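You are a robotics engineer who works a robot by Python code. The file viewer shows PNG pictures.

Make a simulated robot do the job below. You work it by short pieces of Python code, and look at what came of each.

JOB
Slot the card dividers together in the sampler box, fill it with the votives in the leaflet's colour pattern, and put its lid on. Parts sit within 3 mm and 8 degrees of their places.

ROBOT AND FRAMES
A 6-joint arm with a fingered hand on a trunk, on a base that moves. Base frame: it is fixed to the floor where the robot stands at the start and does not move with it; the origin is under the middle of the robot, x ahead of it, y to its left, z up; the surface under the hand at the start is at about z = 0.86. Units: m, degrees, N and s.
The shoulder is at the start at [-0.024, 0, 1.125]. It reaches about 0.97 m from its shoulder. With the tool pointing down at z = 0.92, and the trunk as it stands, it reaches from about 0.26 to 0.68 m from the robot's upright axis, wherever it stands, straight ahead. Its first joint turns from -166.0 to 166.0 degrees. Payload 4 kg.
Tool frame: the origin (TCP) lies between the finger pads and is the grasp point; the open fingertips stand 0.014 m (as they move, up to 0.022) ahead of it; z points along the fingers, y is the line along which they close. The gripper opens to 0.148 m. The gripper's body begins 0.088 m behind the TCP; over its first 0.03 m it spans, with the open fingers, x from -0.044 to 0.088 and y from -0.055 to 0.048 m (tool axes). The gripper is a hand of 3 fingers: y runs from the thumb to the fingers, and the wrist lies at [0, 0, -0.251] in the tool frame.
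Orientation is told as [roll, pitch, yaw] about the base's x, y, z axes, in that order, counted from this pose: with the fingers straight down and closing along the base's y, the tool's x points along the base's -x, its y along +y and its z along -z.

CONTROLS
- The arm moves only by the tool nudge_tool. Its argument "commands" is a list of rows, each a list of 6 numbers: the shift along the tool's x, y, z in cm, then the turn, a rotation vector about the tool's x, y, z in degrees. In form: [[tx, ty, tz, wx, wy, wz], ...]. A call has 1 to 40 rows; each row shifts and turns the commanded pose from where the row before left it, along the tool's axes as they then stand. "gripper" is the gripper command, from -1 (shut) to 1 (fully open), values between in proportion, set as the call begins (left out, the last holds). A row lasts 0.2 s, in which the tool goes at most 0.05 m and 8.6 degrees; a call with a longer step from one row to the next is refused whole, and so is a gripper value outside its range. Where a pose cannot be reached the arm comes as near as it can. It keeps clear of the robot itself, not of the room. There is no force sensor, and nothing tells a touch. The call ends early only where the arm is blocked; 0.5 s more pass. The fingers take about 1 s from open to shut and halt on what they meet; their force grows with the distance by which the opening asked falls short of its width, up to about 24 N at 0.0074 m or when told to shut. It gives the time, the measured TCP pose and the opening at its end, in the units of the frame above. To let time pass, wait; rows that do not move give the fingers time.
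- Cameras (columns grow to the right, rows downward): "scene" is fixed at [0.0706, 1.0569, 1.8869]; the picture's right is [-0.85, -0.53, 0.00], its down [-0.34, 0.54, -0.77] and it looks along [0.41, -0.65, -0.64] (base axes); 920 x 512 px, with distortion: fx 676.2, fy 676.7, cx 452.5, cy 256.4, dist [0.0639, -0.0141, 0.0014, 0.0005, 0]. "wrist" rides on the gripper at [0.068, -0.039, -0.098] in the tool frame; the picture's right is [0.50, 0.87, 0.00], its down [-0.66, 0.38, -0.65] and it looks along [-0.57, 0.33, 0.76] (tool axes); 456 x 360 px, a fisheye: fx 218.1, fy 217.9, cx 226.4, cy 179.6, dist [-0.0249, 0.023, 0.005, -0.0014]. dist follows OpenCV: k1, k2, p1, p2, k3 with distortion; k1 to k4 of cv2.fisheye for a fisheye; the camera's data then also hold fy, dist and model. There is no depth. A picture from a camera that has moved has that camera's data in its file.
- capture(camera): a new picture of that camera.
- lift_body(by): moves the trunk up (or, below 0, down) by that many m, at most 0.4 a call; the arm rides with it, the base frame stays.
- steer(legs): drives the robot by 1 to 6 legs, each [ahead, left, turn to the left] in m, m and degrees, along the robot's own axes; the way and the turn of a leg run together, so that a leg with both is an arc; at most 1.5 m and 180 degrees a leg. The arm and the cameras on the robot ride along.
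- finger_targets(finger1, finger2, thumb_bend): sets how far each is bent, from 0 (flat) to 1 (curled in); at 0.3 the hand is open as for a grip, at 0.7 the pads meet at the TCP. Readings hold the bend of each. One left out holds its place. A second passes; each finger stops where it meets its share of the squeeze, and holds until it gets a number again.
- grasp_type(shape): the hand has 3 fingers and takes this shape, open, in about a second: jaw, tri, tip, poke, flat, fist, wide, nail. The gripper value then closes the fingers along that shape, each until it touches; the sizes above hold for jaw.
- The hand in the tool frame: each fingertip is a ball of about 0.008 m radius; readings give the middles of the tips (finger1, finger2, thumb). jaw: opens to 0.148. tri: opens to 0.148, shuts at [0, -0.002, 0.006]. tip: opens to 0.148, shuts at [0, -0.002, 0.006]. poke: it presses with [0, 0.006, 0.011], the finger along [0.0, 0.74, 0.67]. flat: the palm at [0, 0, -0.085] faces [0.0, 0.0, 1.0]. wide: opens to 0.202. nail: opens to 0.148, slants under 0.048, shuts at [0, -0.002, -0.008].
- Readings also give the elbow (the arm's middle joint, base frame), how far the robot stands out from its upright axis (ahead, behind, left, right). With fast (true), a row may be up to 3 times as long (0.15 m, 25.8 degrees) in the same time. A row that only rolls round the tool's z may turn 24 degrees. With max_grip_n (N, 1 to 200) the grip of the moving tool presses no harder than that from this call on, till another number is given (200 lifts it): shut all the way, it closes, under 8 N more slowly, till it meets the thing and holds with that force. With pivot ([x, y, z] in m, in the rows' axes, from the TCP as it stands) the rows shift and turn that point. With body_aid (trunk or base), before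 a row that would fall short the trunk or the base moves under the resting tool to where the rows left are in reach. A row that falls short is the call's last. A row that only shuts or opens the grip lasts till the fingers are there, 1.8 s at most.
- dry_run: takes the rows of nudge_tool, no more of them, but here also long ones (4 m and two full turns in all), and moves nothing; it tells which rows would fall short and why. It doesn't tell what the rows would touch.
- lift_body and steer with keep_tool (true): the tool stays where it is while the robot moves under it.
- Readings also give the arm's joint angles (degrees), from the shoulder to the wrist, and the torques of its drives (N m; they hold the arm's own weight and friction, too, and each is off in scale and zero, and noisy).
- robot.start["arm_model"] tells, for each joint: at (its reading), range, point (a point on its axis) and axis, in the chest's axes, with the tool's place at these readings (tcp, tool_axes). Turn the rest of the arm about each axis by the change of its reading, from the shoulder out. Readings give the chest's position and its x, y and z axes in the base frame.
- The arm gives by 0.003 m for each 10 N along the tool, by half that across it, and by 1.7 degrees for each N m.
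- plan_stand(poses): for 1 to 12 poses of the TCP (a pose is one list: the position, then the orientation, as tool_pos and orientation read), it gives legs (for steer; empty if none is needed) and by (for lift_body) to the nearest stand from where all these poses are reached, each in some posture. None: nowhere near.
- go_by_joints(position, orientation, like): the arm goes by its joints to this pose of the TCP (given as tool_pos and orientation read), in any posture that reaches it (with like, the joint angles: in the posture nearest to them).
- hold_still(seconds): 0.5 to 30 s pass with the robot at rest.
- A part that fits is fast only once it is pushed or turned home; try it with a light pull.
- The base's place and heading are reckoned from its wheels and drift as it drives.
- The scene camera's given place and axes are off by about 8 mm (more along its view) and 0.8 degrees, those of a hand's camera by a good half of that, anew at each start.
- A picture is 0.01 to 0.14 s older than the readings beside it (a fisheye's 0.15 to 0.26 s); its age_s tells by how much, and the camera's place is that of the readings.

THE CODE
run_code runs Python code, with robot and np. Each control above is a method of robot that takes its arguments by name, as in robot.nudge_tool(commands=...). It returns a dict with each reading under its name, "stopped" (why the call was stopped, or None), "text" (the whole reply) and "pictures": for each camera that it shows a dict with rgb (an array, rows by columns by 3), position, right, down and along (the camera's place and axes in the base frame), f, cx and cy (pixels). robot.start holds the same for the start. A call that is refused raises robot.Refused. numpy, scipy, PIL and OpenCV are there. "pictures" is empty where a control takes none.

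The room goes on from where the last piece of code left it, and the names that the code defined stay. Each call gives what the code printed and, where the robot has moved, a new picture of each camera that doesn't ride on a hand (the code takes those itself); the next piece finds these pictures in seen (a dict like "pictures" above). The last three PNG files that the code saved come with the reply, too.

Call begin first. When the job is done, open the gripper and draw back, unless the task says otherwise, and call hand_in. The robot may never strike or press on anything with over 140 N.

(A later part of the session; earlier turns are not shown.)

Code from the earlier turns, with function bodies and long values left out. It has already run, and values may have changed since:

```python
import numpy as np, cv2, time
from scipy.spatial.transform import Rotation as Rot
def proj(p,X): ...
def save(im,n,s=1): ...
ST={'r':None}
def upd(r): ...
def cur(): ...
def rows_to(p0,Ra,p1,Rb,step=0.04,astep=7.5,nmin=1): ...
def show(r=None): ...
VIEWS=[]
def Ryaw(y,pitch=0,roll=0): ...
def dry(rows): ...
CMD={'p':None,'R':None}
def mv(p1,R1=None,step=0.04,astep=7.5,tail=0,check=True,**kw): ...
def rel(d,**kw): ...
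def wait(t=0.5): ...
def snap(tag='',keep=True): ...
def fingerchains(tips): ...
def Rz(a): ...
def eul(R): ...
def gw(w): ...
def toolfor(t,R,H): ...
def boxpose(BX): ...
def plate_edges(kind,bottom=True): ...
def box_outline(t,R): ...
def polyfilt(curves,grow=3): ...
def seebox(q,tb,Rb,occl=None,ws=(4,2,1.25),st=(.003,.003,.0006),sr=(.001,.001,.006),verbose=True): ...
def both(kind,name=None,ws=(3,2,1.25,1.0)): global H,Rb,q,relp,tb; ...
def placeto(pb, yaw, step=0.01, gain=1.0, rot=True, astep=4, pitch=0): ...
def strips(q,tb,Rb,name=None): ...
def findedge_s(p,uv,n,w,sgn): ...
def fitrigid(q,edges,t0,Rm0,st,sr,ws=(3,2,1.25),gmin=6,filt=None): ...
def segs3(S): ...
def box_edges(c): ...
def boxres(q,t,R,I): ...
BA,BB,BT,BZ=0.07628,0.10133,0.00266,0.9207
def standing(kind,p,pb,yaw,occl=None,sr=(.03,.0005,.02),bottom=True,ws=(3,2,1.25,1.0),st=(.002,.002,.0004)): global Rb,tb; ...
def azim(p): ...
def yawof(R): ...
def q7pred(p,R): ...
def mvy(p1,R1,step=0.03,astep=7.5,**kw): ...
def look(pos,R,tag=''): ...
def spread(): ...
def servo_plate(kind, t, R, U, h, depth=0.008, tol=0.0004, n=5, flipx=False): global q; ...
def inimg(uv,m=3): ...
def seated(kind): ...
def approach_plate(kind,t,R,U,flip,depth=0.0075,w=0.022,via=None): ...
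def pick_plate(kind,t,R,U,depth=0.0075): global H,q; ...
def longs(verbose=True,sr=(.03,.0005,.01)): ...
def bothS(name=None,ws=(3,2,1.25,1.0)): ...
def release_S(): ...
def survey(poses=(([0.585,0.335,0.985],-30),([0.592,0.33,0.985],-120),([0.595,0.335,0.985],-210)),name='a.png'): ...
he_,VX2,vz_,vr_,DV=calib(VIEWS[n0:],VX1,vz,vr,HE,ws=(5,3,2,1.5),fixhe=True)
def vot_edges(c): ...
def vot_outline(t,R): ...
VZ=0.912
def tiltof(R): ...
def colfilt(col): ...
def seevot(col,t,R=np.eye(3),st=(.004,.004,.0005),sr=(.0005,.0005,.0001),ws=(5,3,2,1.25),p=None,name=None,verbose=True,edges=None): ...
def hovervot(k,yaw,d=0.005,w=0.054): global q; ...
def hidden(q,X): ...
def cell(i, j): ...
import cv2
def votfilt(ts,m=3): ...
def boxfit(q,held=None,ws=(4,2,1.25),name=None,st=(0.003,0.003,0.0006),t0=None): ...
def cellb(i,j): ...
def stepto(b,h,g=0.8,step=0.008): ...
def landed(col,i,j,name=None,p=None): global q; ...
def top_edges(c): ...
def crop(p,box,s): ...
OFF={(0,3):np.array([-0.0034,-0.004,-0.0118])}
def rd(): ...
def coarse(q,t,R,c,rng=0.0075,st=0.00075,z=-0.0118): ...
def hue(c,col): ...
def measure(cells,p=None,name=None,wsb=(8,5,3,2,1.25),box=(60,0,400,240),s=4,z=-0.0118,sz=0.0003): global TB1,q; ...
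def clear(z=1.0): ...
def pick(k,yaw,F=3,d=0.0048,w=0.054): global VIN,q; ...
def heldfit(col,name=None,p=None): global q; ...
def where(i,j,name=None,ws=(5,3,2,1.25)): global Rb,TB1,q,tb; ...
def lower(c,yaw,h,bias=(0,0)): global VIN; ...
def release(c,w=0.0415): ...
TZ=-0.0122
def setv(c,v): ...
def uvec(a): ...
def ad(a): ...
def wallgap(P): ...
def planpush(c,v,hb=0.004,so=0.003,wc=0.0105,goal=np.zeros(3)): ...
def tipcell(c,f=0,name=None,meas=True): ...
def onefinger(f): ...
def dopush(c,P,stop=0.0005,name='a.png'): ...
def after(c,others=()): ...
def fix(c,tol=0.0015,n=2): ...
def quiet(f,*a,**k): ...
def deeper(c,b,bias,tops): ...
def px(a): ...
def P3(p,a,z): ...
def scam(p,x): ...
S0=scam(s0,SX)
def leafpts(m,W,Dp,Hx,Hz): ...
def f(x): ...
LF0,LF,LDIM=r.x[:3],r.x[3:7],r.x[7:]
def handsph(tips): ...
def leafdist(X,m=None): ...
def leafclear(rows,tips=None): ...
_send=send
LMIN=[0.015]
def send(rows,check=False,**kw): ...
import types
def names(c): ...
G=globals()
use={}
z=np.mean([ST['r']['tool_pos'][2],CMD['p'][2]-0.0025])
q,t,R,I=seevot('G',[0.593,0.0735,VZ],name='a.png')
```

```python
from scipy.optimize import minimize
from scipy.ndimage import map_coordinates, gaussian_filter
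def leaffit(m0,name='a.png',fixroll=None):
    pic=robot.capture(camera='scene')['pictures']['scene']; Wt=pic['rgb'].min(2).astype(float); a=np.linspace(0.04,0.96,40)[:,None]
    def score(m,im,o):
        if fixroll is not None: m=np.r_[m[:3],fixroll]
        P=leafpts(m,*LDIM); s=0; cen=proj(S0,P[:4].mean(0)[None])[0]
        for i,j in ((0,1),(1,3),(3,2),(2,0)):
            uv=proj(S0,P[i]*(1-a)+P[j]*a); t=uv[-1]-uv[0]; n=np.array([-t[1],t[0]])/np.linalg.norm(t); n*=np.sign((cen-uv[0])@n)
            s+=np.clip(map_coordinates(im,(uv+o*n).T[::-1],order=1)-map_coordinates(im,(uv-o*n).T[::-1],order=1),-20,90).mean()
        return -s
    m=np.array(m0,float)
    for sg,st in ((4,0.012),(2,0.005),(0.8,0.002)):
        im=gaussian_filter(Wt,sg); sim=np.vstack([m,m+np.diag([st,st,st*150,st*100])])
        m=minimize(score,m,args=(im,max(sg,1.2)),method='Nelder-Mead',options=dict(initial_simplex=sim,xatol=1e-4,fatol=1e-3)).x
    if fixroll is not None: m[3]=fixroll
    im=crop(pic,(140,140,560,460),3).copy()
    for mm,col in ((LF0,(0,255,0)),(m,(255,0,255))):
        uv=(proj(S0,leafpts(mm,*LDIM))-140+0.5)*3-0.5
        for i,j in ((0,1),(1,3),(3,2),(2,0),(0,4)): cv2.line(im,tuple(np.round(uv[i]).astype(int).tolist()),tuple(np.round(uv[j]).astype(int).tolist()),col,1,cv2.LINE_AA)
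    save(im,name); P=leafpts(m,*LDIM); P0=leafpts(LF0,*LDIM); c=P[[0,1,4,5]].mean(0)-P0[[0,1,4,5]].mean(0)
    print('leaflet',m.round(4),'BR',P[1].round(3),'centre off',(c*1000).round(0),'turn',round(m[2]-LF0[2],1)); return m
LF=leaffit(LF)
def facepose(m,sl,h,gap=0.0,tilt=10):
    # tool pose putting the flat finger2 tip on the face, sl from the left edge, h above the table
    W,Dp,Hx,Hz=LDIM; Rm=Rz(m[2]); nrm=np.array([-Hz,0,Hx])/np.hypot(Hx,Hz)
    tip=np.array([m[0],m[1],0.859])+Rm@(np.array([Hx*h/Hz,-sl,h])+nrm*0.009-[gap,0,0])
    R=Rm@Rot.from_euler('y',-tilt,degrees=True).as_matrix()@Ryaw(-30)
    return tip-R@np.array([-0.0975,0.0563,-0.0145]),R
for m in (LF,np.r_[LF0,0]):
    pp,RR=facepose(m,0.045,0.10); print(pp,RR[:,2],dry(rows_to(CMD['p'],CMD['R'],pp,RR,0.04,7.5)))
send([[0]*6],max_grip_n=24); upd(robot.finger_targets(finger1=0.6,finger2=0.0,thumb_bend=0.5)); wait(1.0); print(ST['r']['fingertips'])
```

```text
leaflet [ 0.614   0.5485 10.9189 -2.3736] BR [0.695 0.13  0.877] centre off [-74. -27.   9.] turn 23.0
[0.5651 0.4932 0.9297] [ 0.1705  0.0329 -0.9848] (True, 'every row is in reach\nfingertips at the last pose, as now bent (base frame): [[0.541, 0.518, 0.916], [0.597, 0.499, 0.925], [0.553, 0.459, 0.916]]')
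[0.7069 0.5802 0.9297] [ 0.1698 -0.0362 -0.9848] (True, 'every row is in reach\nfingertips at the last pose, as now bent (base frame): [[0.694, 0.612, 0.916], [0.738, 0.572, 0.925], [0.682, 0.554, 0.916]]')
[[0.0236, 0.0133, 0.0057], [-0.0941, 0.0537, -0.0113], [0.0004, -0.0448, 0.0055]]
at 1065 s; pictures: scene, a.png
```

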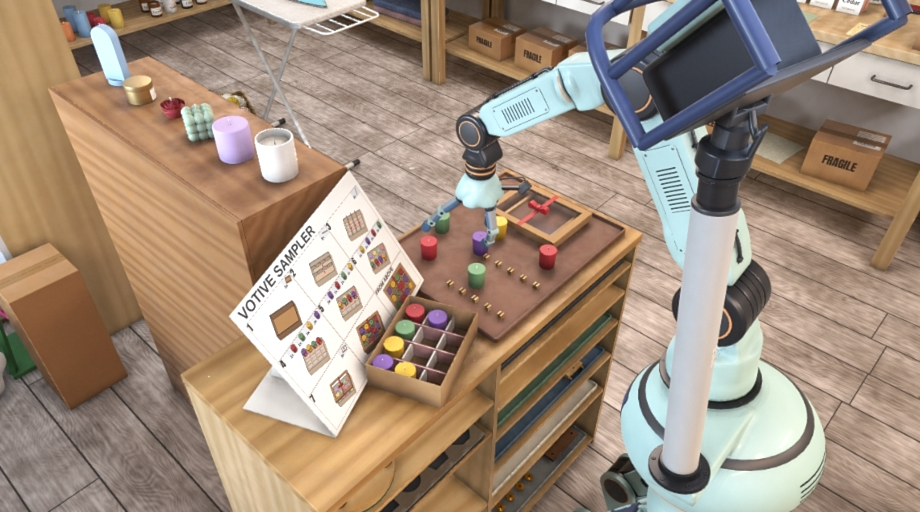

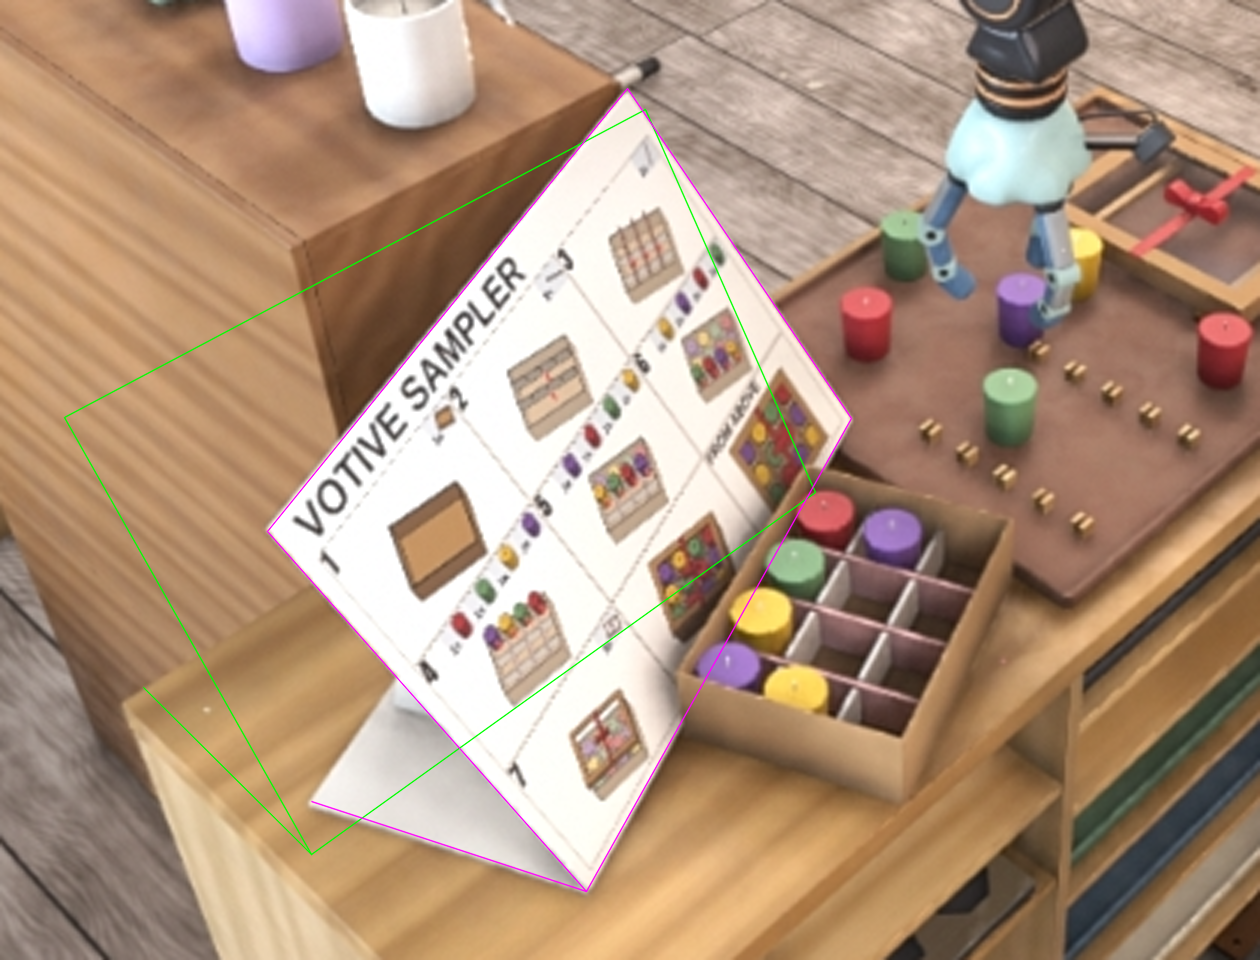

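```python
wait(0.5); print(ST['r']['fingertips'])
HP=0.115
pp,RR=facepose(LF,0.045,HP,gap=0.035)
mv([0.50,0.15,1.02],RR,step=0.03); mv([pp[0]-0.02,pp[1],1.02],step=0.03); mv(pp,step=0.02); show()
wait(); save(snap('F')['rgb'],'b.png',2)
LMIN[0]=None
pp,RR=facepose(LF,0.045,HP,gap=0.0); mv(pp,RR,step=0.006)
def swing(m,da,piv):
    Q=Rz(da); p=np.r_[piv,0]+Q@(np.r_[m[:2],0]-np.r_[piv,0]); return np.r_[p[:2],m[2]+da,m[3]]
m=LF.copy(); piv=np.array([0.765,0.165]); rows=[]; pc,Rc=CMD['p'],CMD['R']
for k in range(1,17):
    m=swing(LF,-0.5*k,piv); pp,RR=facepose(m,0.045,HP); rows+=rows_to(pc,Rc,pp,RR,0.01,5); pc,Rc=pp,RR
send(rows,True); wait(); show(); print(ST['r']['joint torques'],ST['r']['fingertips'][1],m)
LF=leaffit(m)
```

```text
[[0.0236, 0.0133, 0.0057], [-0.0959, 0.0561, -0.0129], [0.0004, -0.0448, 0.0055]]
t 1071.1 pos [0.5364, 0.4879, 0.938] ori [4.9, -8.5, -19.0] w 0.0477 bend [0.6, 0.03, 0.49] q [-51.8, 30.0, 0.0, 101.9, -18.3, 36.1, -17.2]
t 1077.5 pos [0.6174, 0.5181, 0.9411] ori [4.8, -8.6, -27.1] w 0.048 bend [0.6, 0.0, 0.49] q [-49.7, 40.7, 0.0, 80.4, -15.9, 47.0, -15.3]
[-2.49, -21.78, -0.9, -6.62, -0.29, -0.21, 0.14] [-0.0993, 0.0575, -0.0167] [ 0.6688  0.5657  2.9189 -2.3736]
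leaflet [ 0.6781  0.5691  1.4973 -2.1619] BR [0.689 0.143 0.875] centre off [-43. -25.   8.] turn 13.5
at 1077 s; pictures: scene, b.png, a.png
```

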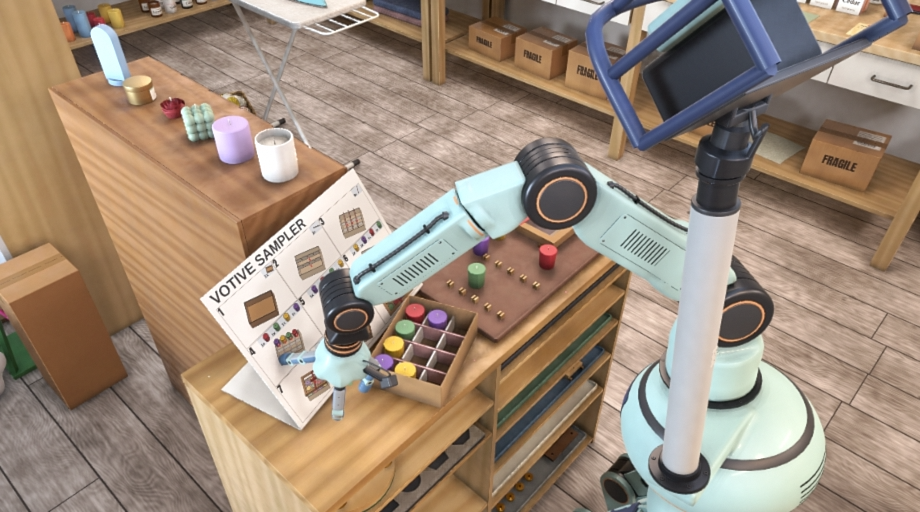

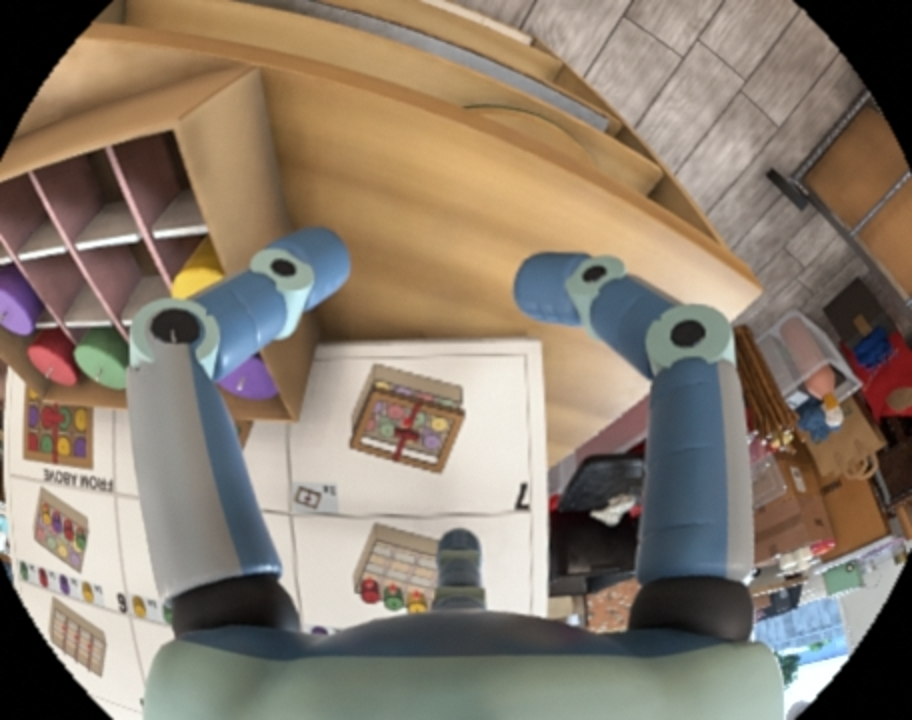

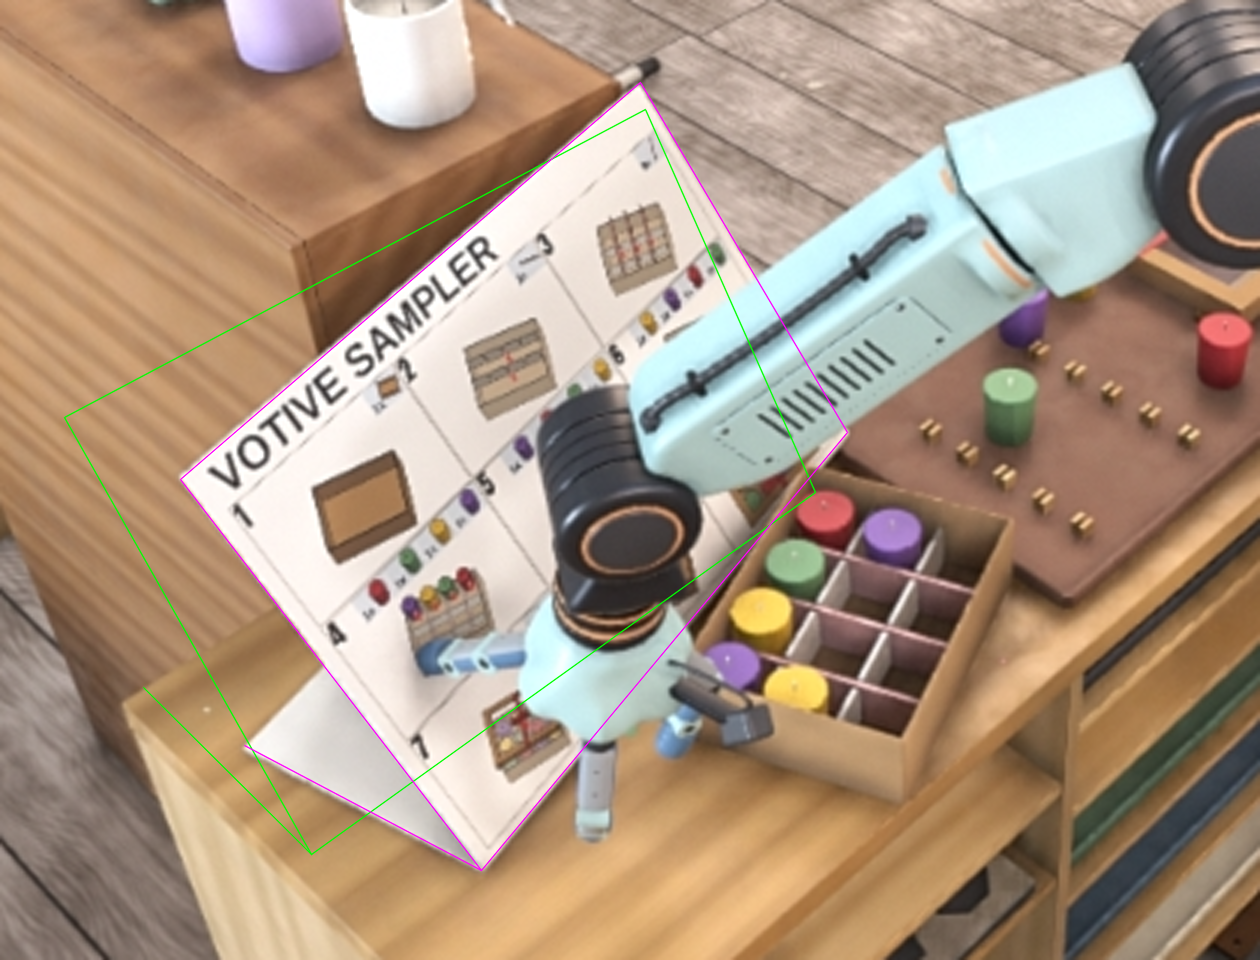

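```python
def swingpush(da,piv):
    piv=np.r_[piv,0]; p0,Ra=CMD['p'].copy(),CMD['R'].copy(); pc,Rc=p0,Ra; rows=[]; n=int(np.ceil(abs(da)/0.5))
    for k in range(1,n+1):
        Q=Rz(da*k/n); pp=piv+Q@(p0-piv); RR=Q@Ra; rows+=rows_to(pc,Rc,pp,RR,0.01,5); pc,Rc=pp,RR
    send(rows,True); wait(); show(); print(ST['r']['joint torques'],ST['r']['fingertips'][1])
    return swing(LF,da,piv[:2])
LF=leaffit(swingpush(-7,[0.765,0.18]),'b.png')
LF=leaffit(swingpush(LF0[2]+1.0-LF[2],[0.765,0.185]))
```

```text
t 1081.4 pos [0.6604, 0.534, 0.9413] ori [5.1, -8.7, -33.9] w 0.0479 bend [0.6, 0.0, 0.49] q [-48.8, 47.5, 0.0, 66.7, -15.2, 54.0, -11.3]
[-2.52, -22.91, -0.94, -6.87, -0.31, -0.1, 0.06] [-0.0995, 0.0584, -0.0164]
leaflet [ 0.7249  0.5765 -5.0996 -2.0515] BR [0.687 0.152 0.874] centre off [-21. -28.   8.] turn 6.9
t 1084.9 pos [0.6968, 0.5407, 0.9409] ori [4.9, -8.3, -40.0] w 0.0479 bend [0.6, 0.03, 0.49] q [-47.6, 54.8, 0.0, 51.7, -14.2, 62.2, -8.5]
[-2.53, -24.6, -1.13, -7.34, -0.19, -0.08, 0.06] [-0.0926, 0.0618, -0.0127]
leaflet [  0.7642   0.5794 -10.6213   0.1065] BR [0.686 0.161 0.858] centre off [ -4. -31.  -0.] turn 1.4
at 1085 s; pictures: scene, b.png, a.png
```

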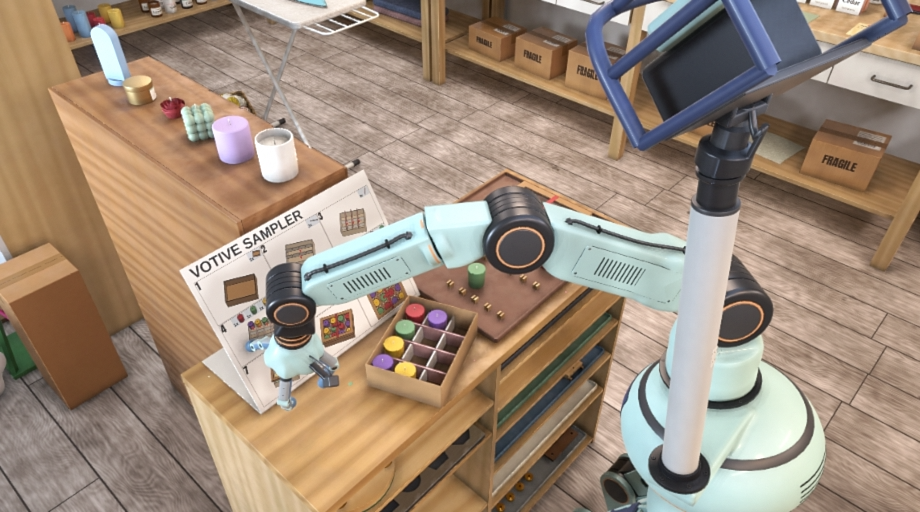

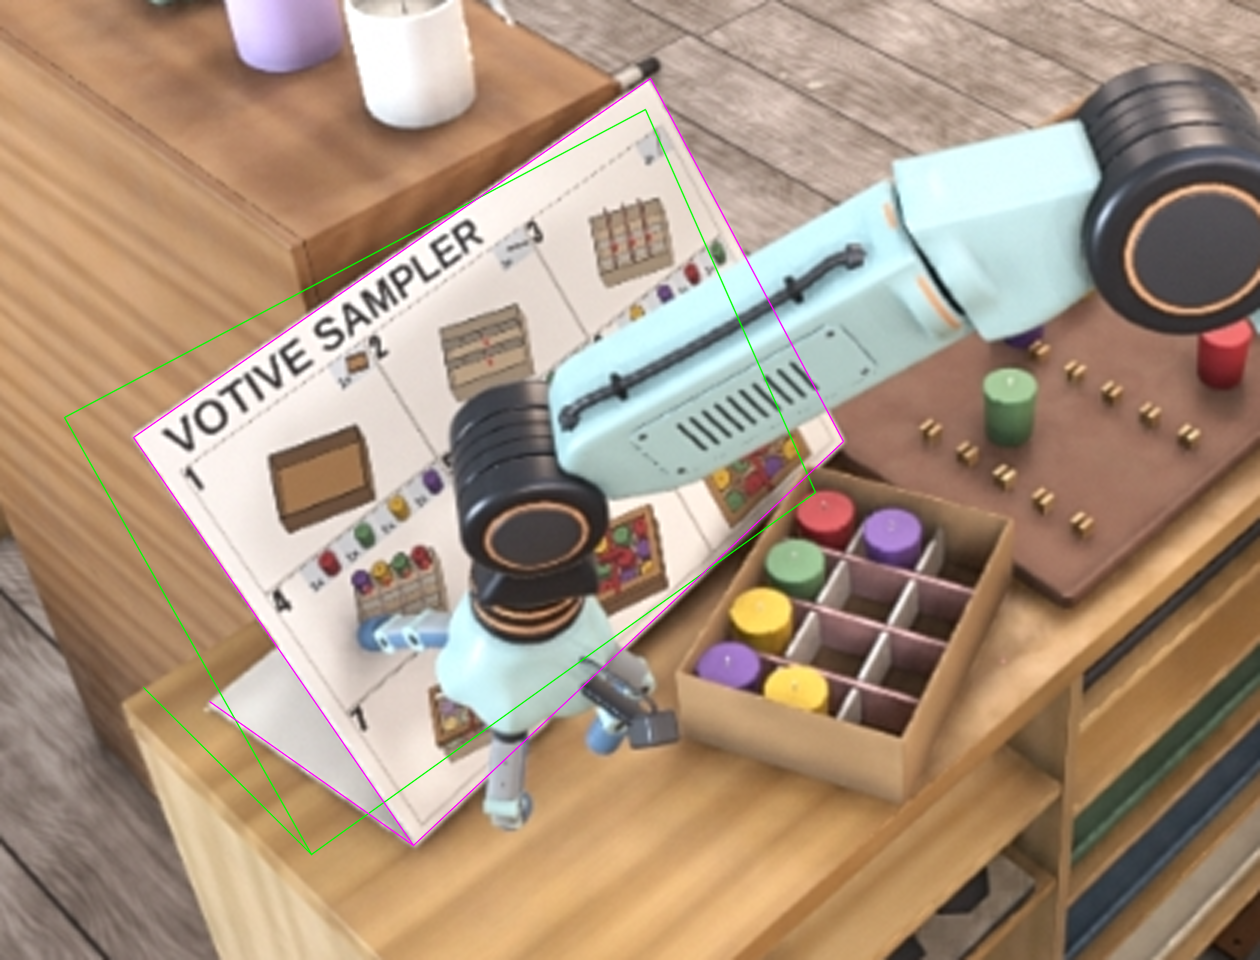

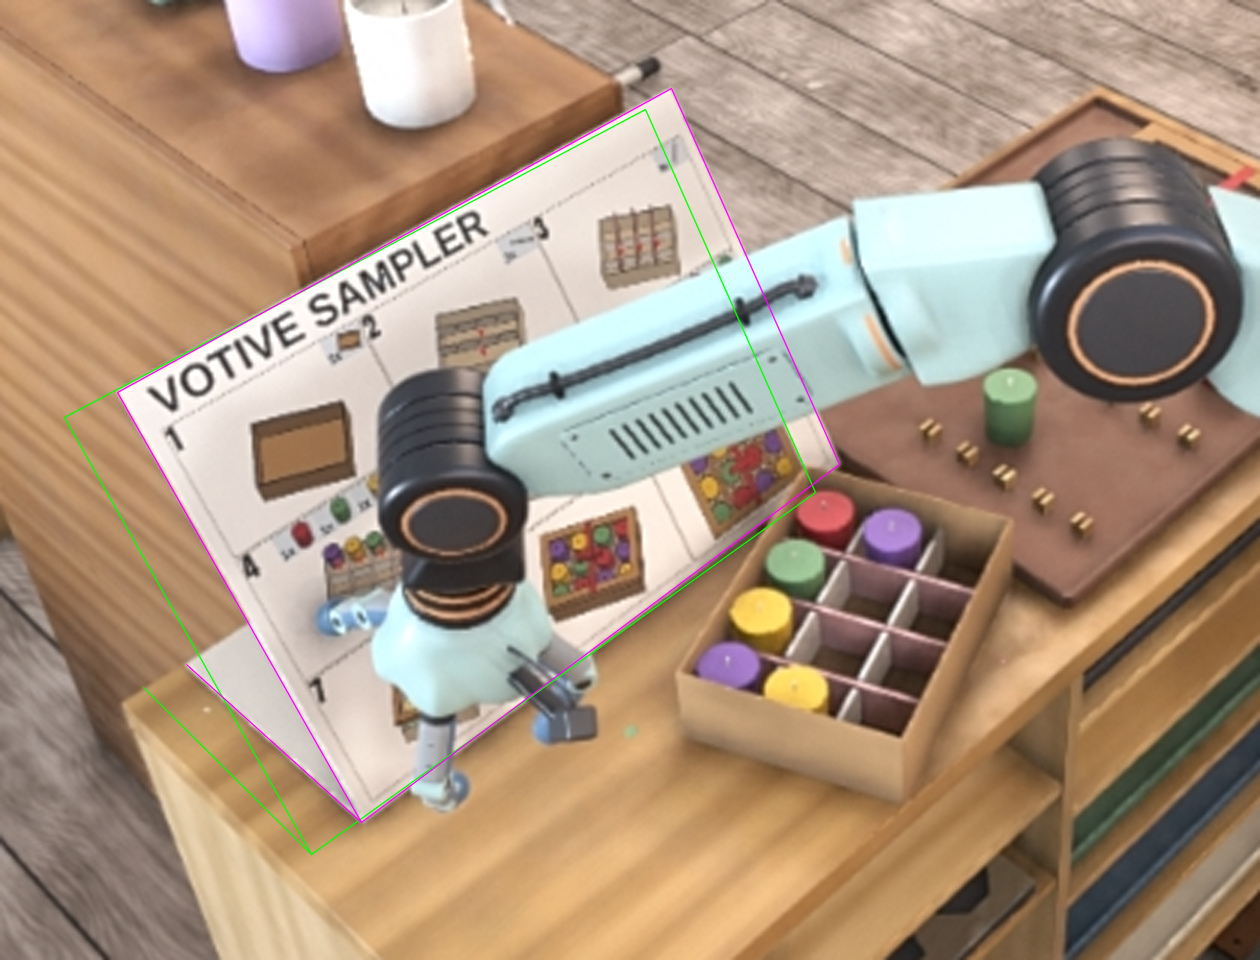

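```python
LF[3]=0
rel(Rz(-11)@np.array([-0.03,0,0]),step=0.008); LMIN[0]=0.012
mv([0.60,0.52,1.02],step=0.025)
def edgepose(m,h,gap,tilt=10,back=0.02):
    W,Dp,Hx,Hz=LDIM; Rm=Rz(m[2]); R=Rm@Rot.from_euler('y',-tilt,degrees=True).as_matrix()@Ryaw(-30)
    c=np.array([m[0],m[1],0.859])+Rm@np.array([Hx*h/Hz,-W-0.010-gap,h])
    tip=np.array([-0.0975,0.0563,-0.0145]); base=np.array([-0.033,0.019,-0.092]); pt=tip+back*(base-tip)/np.linalg.norm(base-tip)
    return c-R@pt,R
pp,RR=edgepose(LF,0.14,0.025); print(pp)
mv([0.54,0.30,1.03],RR,step=0.03); mv([0.57,pp[1]+0.015,1.03],step=0.03); mv(pp+[0,0,0.02],step=0.02); mv(pp,step=0.01); wait(); show(); print(leafclear([]))
save(snap('F')['rgb'],'b.png',2); LF=leaffit(LF,fixroll=0)
```

```text
[0.6679 0.1282 0.9534]
t 1094.3 pos [0.6673, 0.1275, 0.9483] ori [4.9, -8.6, -40.8] w 0.0479 bend [0.6, 0.05, 0.49] q [-9.6, 27.7, 0.0, 99.0, -5.0, 36.2, -47.6]
[0.0234 0.0234]
leaflet [  0.7638   0.5788 -10.5822   0.    ] BR [0.686 0.16  0.859] centre off [ -4. -32.   0.] turn 1.5
at 1094 s; pictures: scene, b.png, a.png
```

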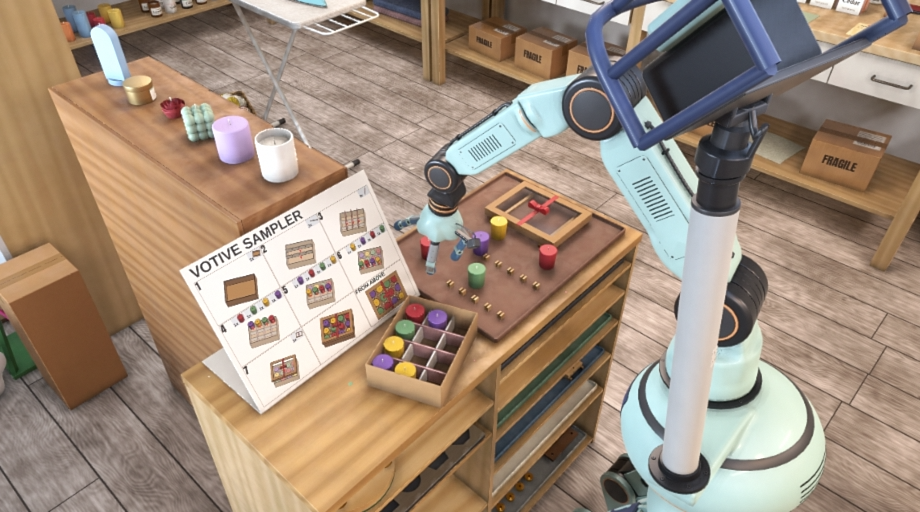

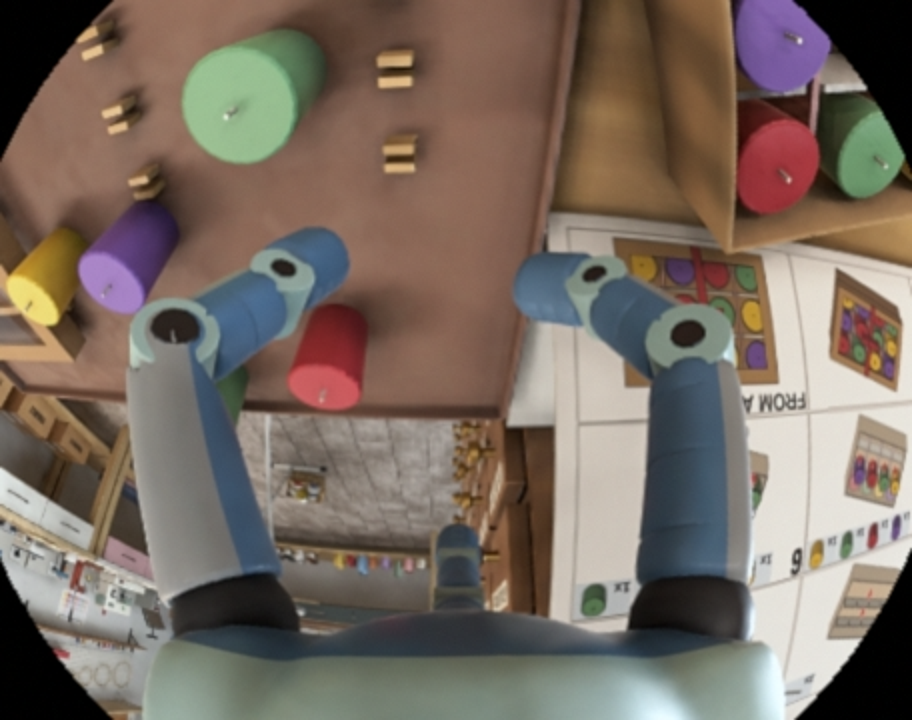

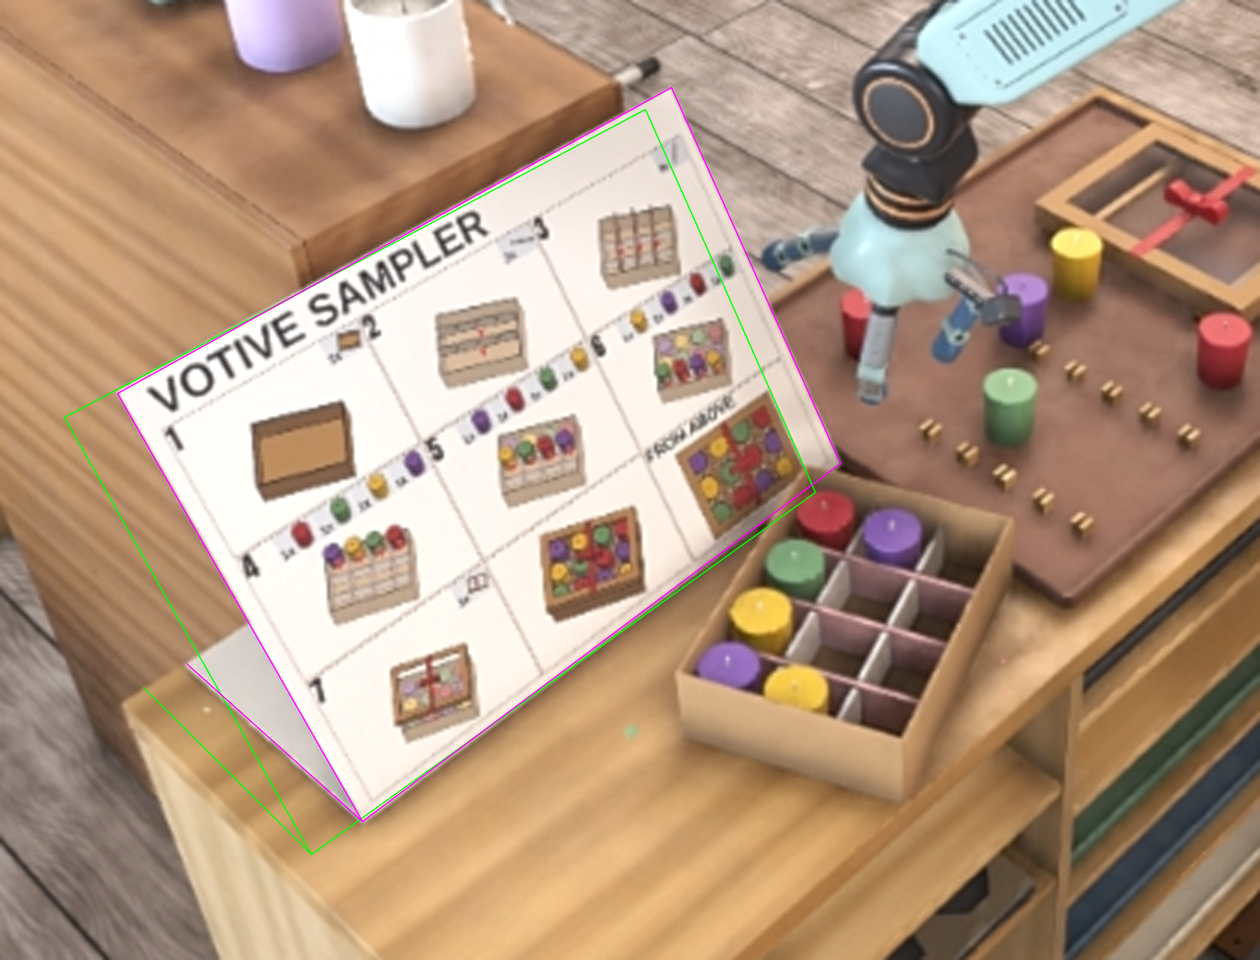

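```python
LMIN[0]=None; u=uvec(81)
rel(u*0.04,step=0.004); wait(); show(); print(ST['r']['joint torques'])
LF=leaffit(LF+np.r_[u[:2]*0.015,0,0],fixroll=0,name='b.png')
c=leafpts(LF0,*LDIM)[[0,1,4,5]].mean(0)-leafpts(LF,*LDIM)[[0,1,4,5]].mean(0); s=float(np.clip(c@u-0.001,0,0.022))
rel(u*s,step=0.004); wait(); rel(-u*0.02,step=0.005); LF=leaffit(LF+np.r_[u[:2]*s,0,0],fixroll=0); LMIN[0]=0.012
```

```text
t 1097.3 pos [0.6732, 0.1669, 0.9504] ori [5.0, -8.6, -40.9] w 0.0478 bend [0.6, 0.0, 0.49] q [-14.0, 28.5, 0.0, 97.4, -6.9, 37.3, -41.7]
[-1.04, -18.65, -0.74, -6.07, -0.22, -0.09, 0.09]
leaflet [  0.7661   0.5876 -10.5947   0.    ] BR [0.688 0.169 0.859] centre off [ -2. -23.   0.] turn 1.5
leaflet [  0.7725   0.6129 -10.8488   0.    ] BR [0.692 0.194 0.859] centre off [4. 2. 0.] turn 1.2
at 1101 s; pictures: scene, b.png, a.png
```

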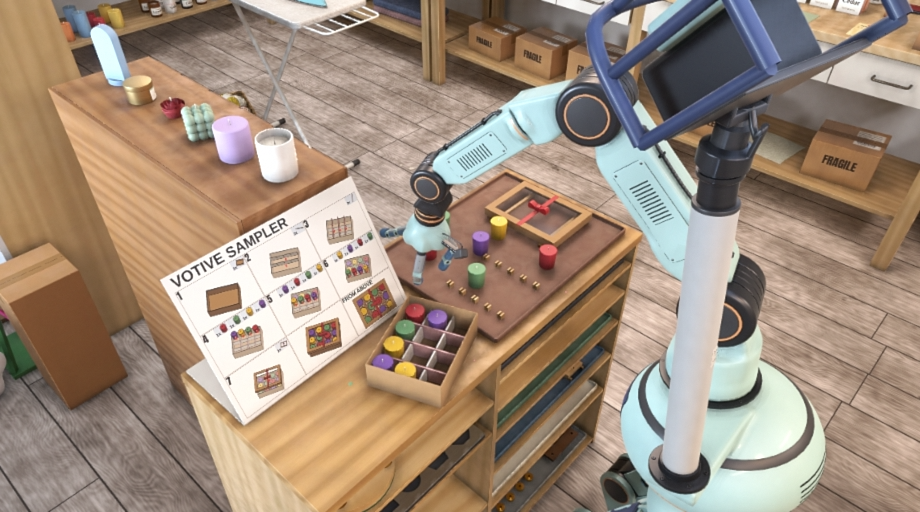

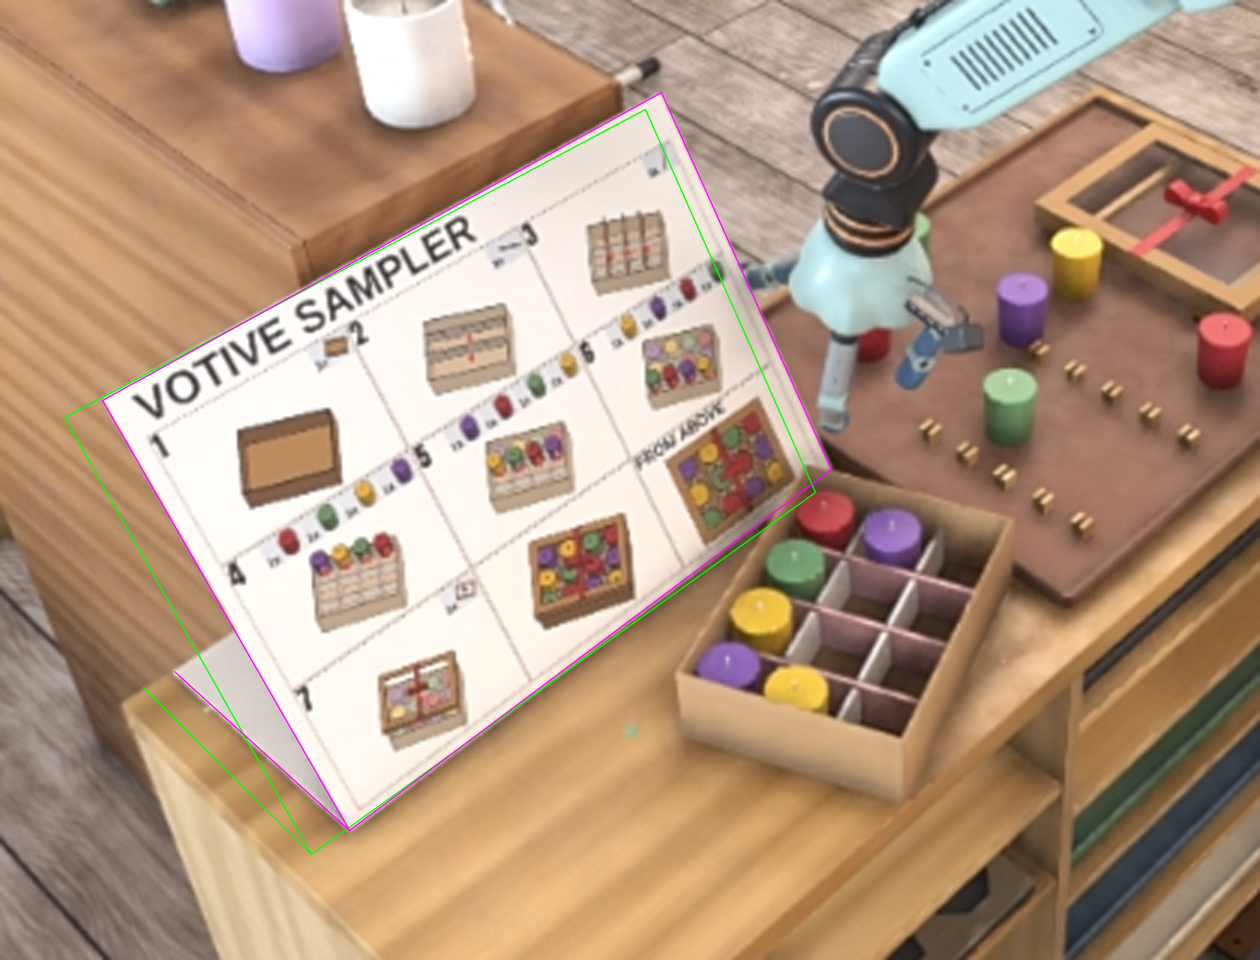

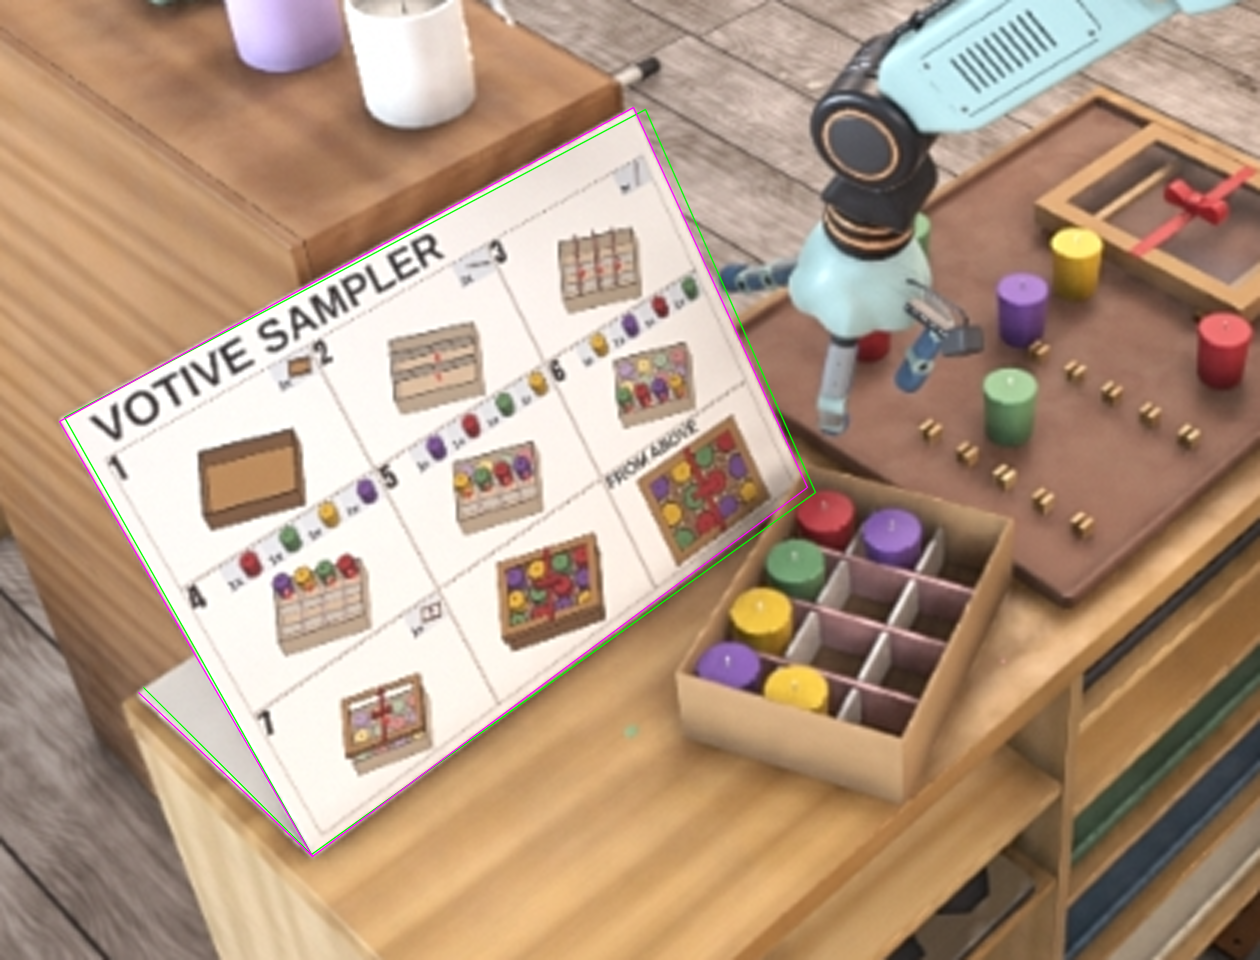

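```python
LF[3]=0; rel(Rz(-11)@np.array([-0.05,-0.01,0.05]),step=0.02)
tb,Rb=np.r_[0.5755,0.3127,BZ],Rz(10.3)
for c in OFF: setv(c,OFF[c])
p=look(np.array([0.575,0.31,1.0]),Ryaw(-50),'M')
o=measure(list(OFF),p,name='a.png',z=TZ,wsb=(10,7,4,2,1.25))
tb,Rb=np.r_[TB1[0][:2],BZ],Rz(eul(TB1[1])[2])
```

```text
box [0.5768 0.3126 0.9211] [-0.   -0.    9.94] 97 0.18 [0.34 0.13 0.28 0.06 0.06 0.12]
   R (0, 3) [  1.1   0.4 -12.3] |1.1| 48 0.2
   P (0, 0) [  3.6   0.2 -12.2] |3.6| 37 0.28
   G (0, 2) [  1.1   1.1 -12.2] |1.5| 42 0.14
   Y (0, 1) [ -7.7  -0.2 -12.2] |7.7| 7 0.23
   P (1, 3) [  1.8   1.6 -12.2] |2.4| 26 0.16
   Y (1, 0) [  6.    2.8 -12.1] |6.6| 48 0.27
at 1105 s; pictures: scene, a.png
```

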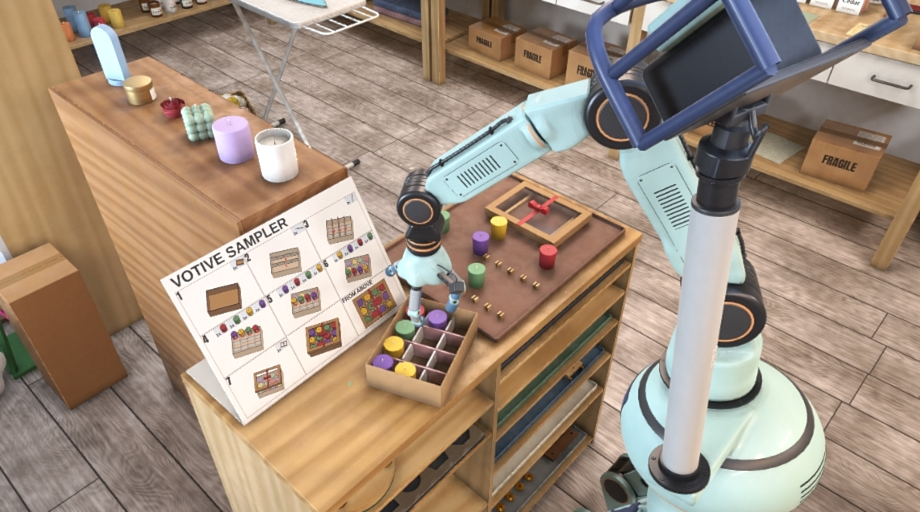

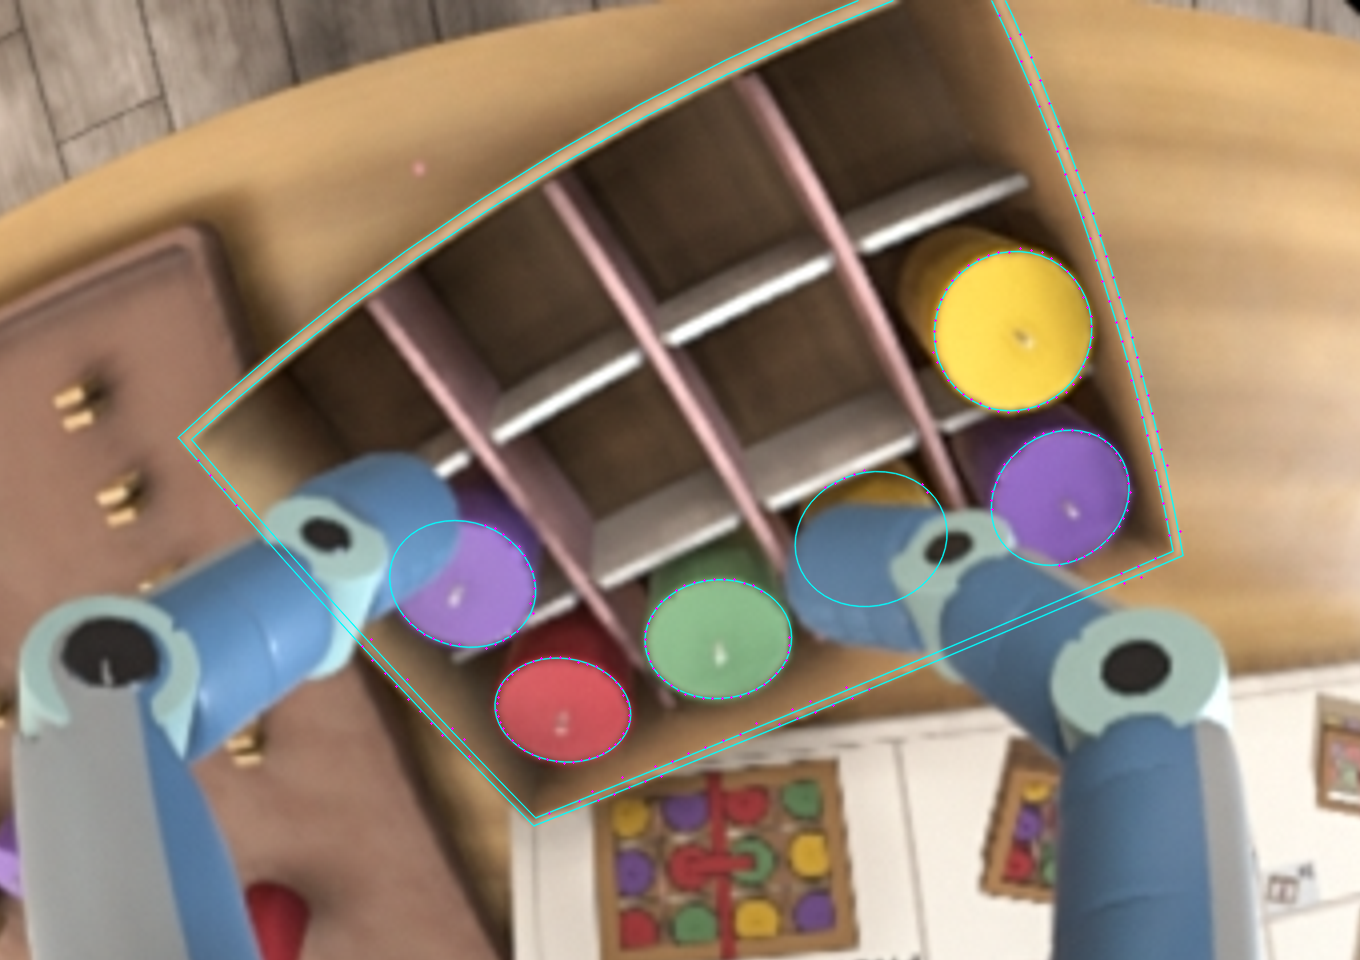

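```python
TIP2=np.array([-0.0975,0.0563,-0.0145])
def tippose(pb,dirn): 
    R=Ryaw(dirn-30); return tb+Rb@np.array(pb)-R@TIP2,R
pp,RR=tippose([-0.0763-0.011-0.015,0.075,-0.014],5); print(pp)
mv(pp+[0,0,0.11],RR,step=0.03); mv(pp+[0,0,0.02],step=0.02); mv(pp+[0,0,0.002],step=0.008); wait(); show()
tip=np.array(ST['r']['tool_pos'])+cur()[1]@np.array(ST['r']['fingertips'][1]); print(Rb.T@(tip-tb))
rel(uvec(8)*0.028,step=0.003); wait(); show()
save(crop(robot.capture(camera='scene')['pictures']['scene'],(300,230,560,460),4),'a.png'); save(snap('F')['rgb'],'b.png',3)
```

```text
[0.351  0.359  0.8922]
t 1109.6 pos [0.3477, 0.3562, 0.8916] ori [-0.2, 0.3, -24.7] w 0.0478 bend [0.6, 0.03, 0.49] q [-51.4, 16.9, 0.0, 140.0, -17.6, 19.5, -8.5]
[-0.1072  0.0734 -0.0171]
t 1112.7 pos [0.3745, 0.3619, 0.8914] ori [-0.3, 0.1, -24.7] w 0.0478 bend [0.6, 0.0, 0.49] q [-49.1, 18.8, 0.0, 135.6, -15.4, 21.6, -13.2]
at 1113 s; pictures: scene, a.png, b.png
```

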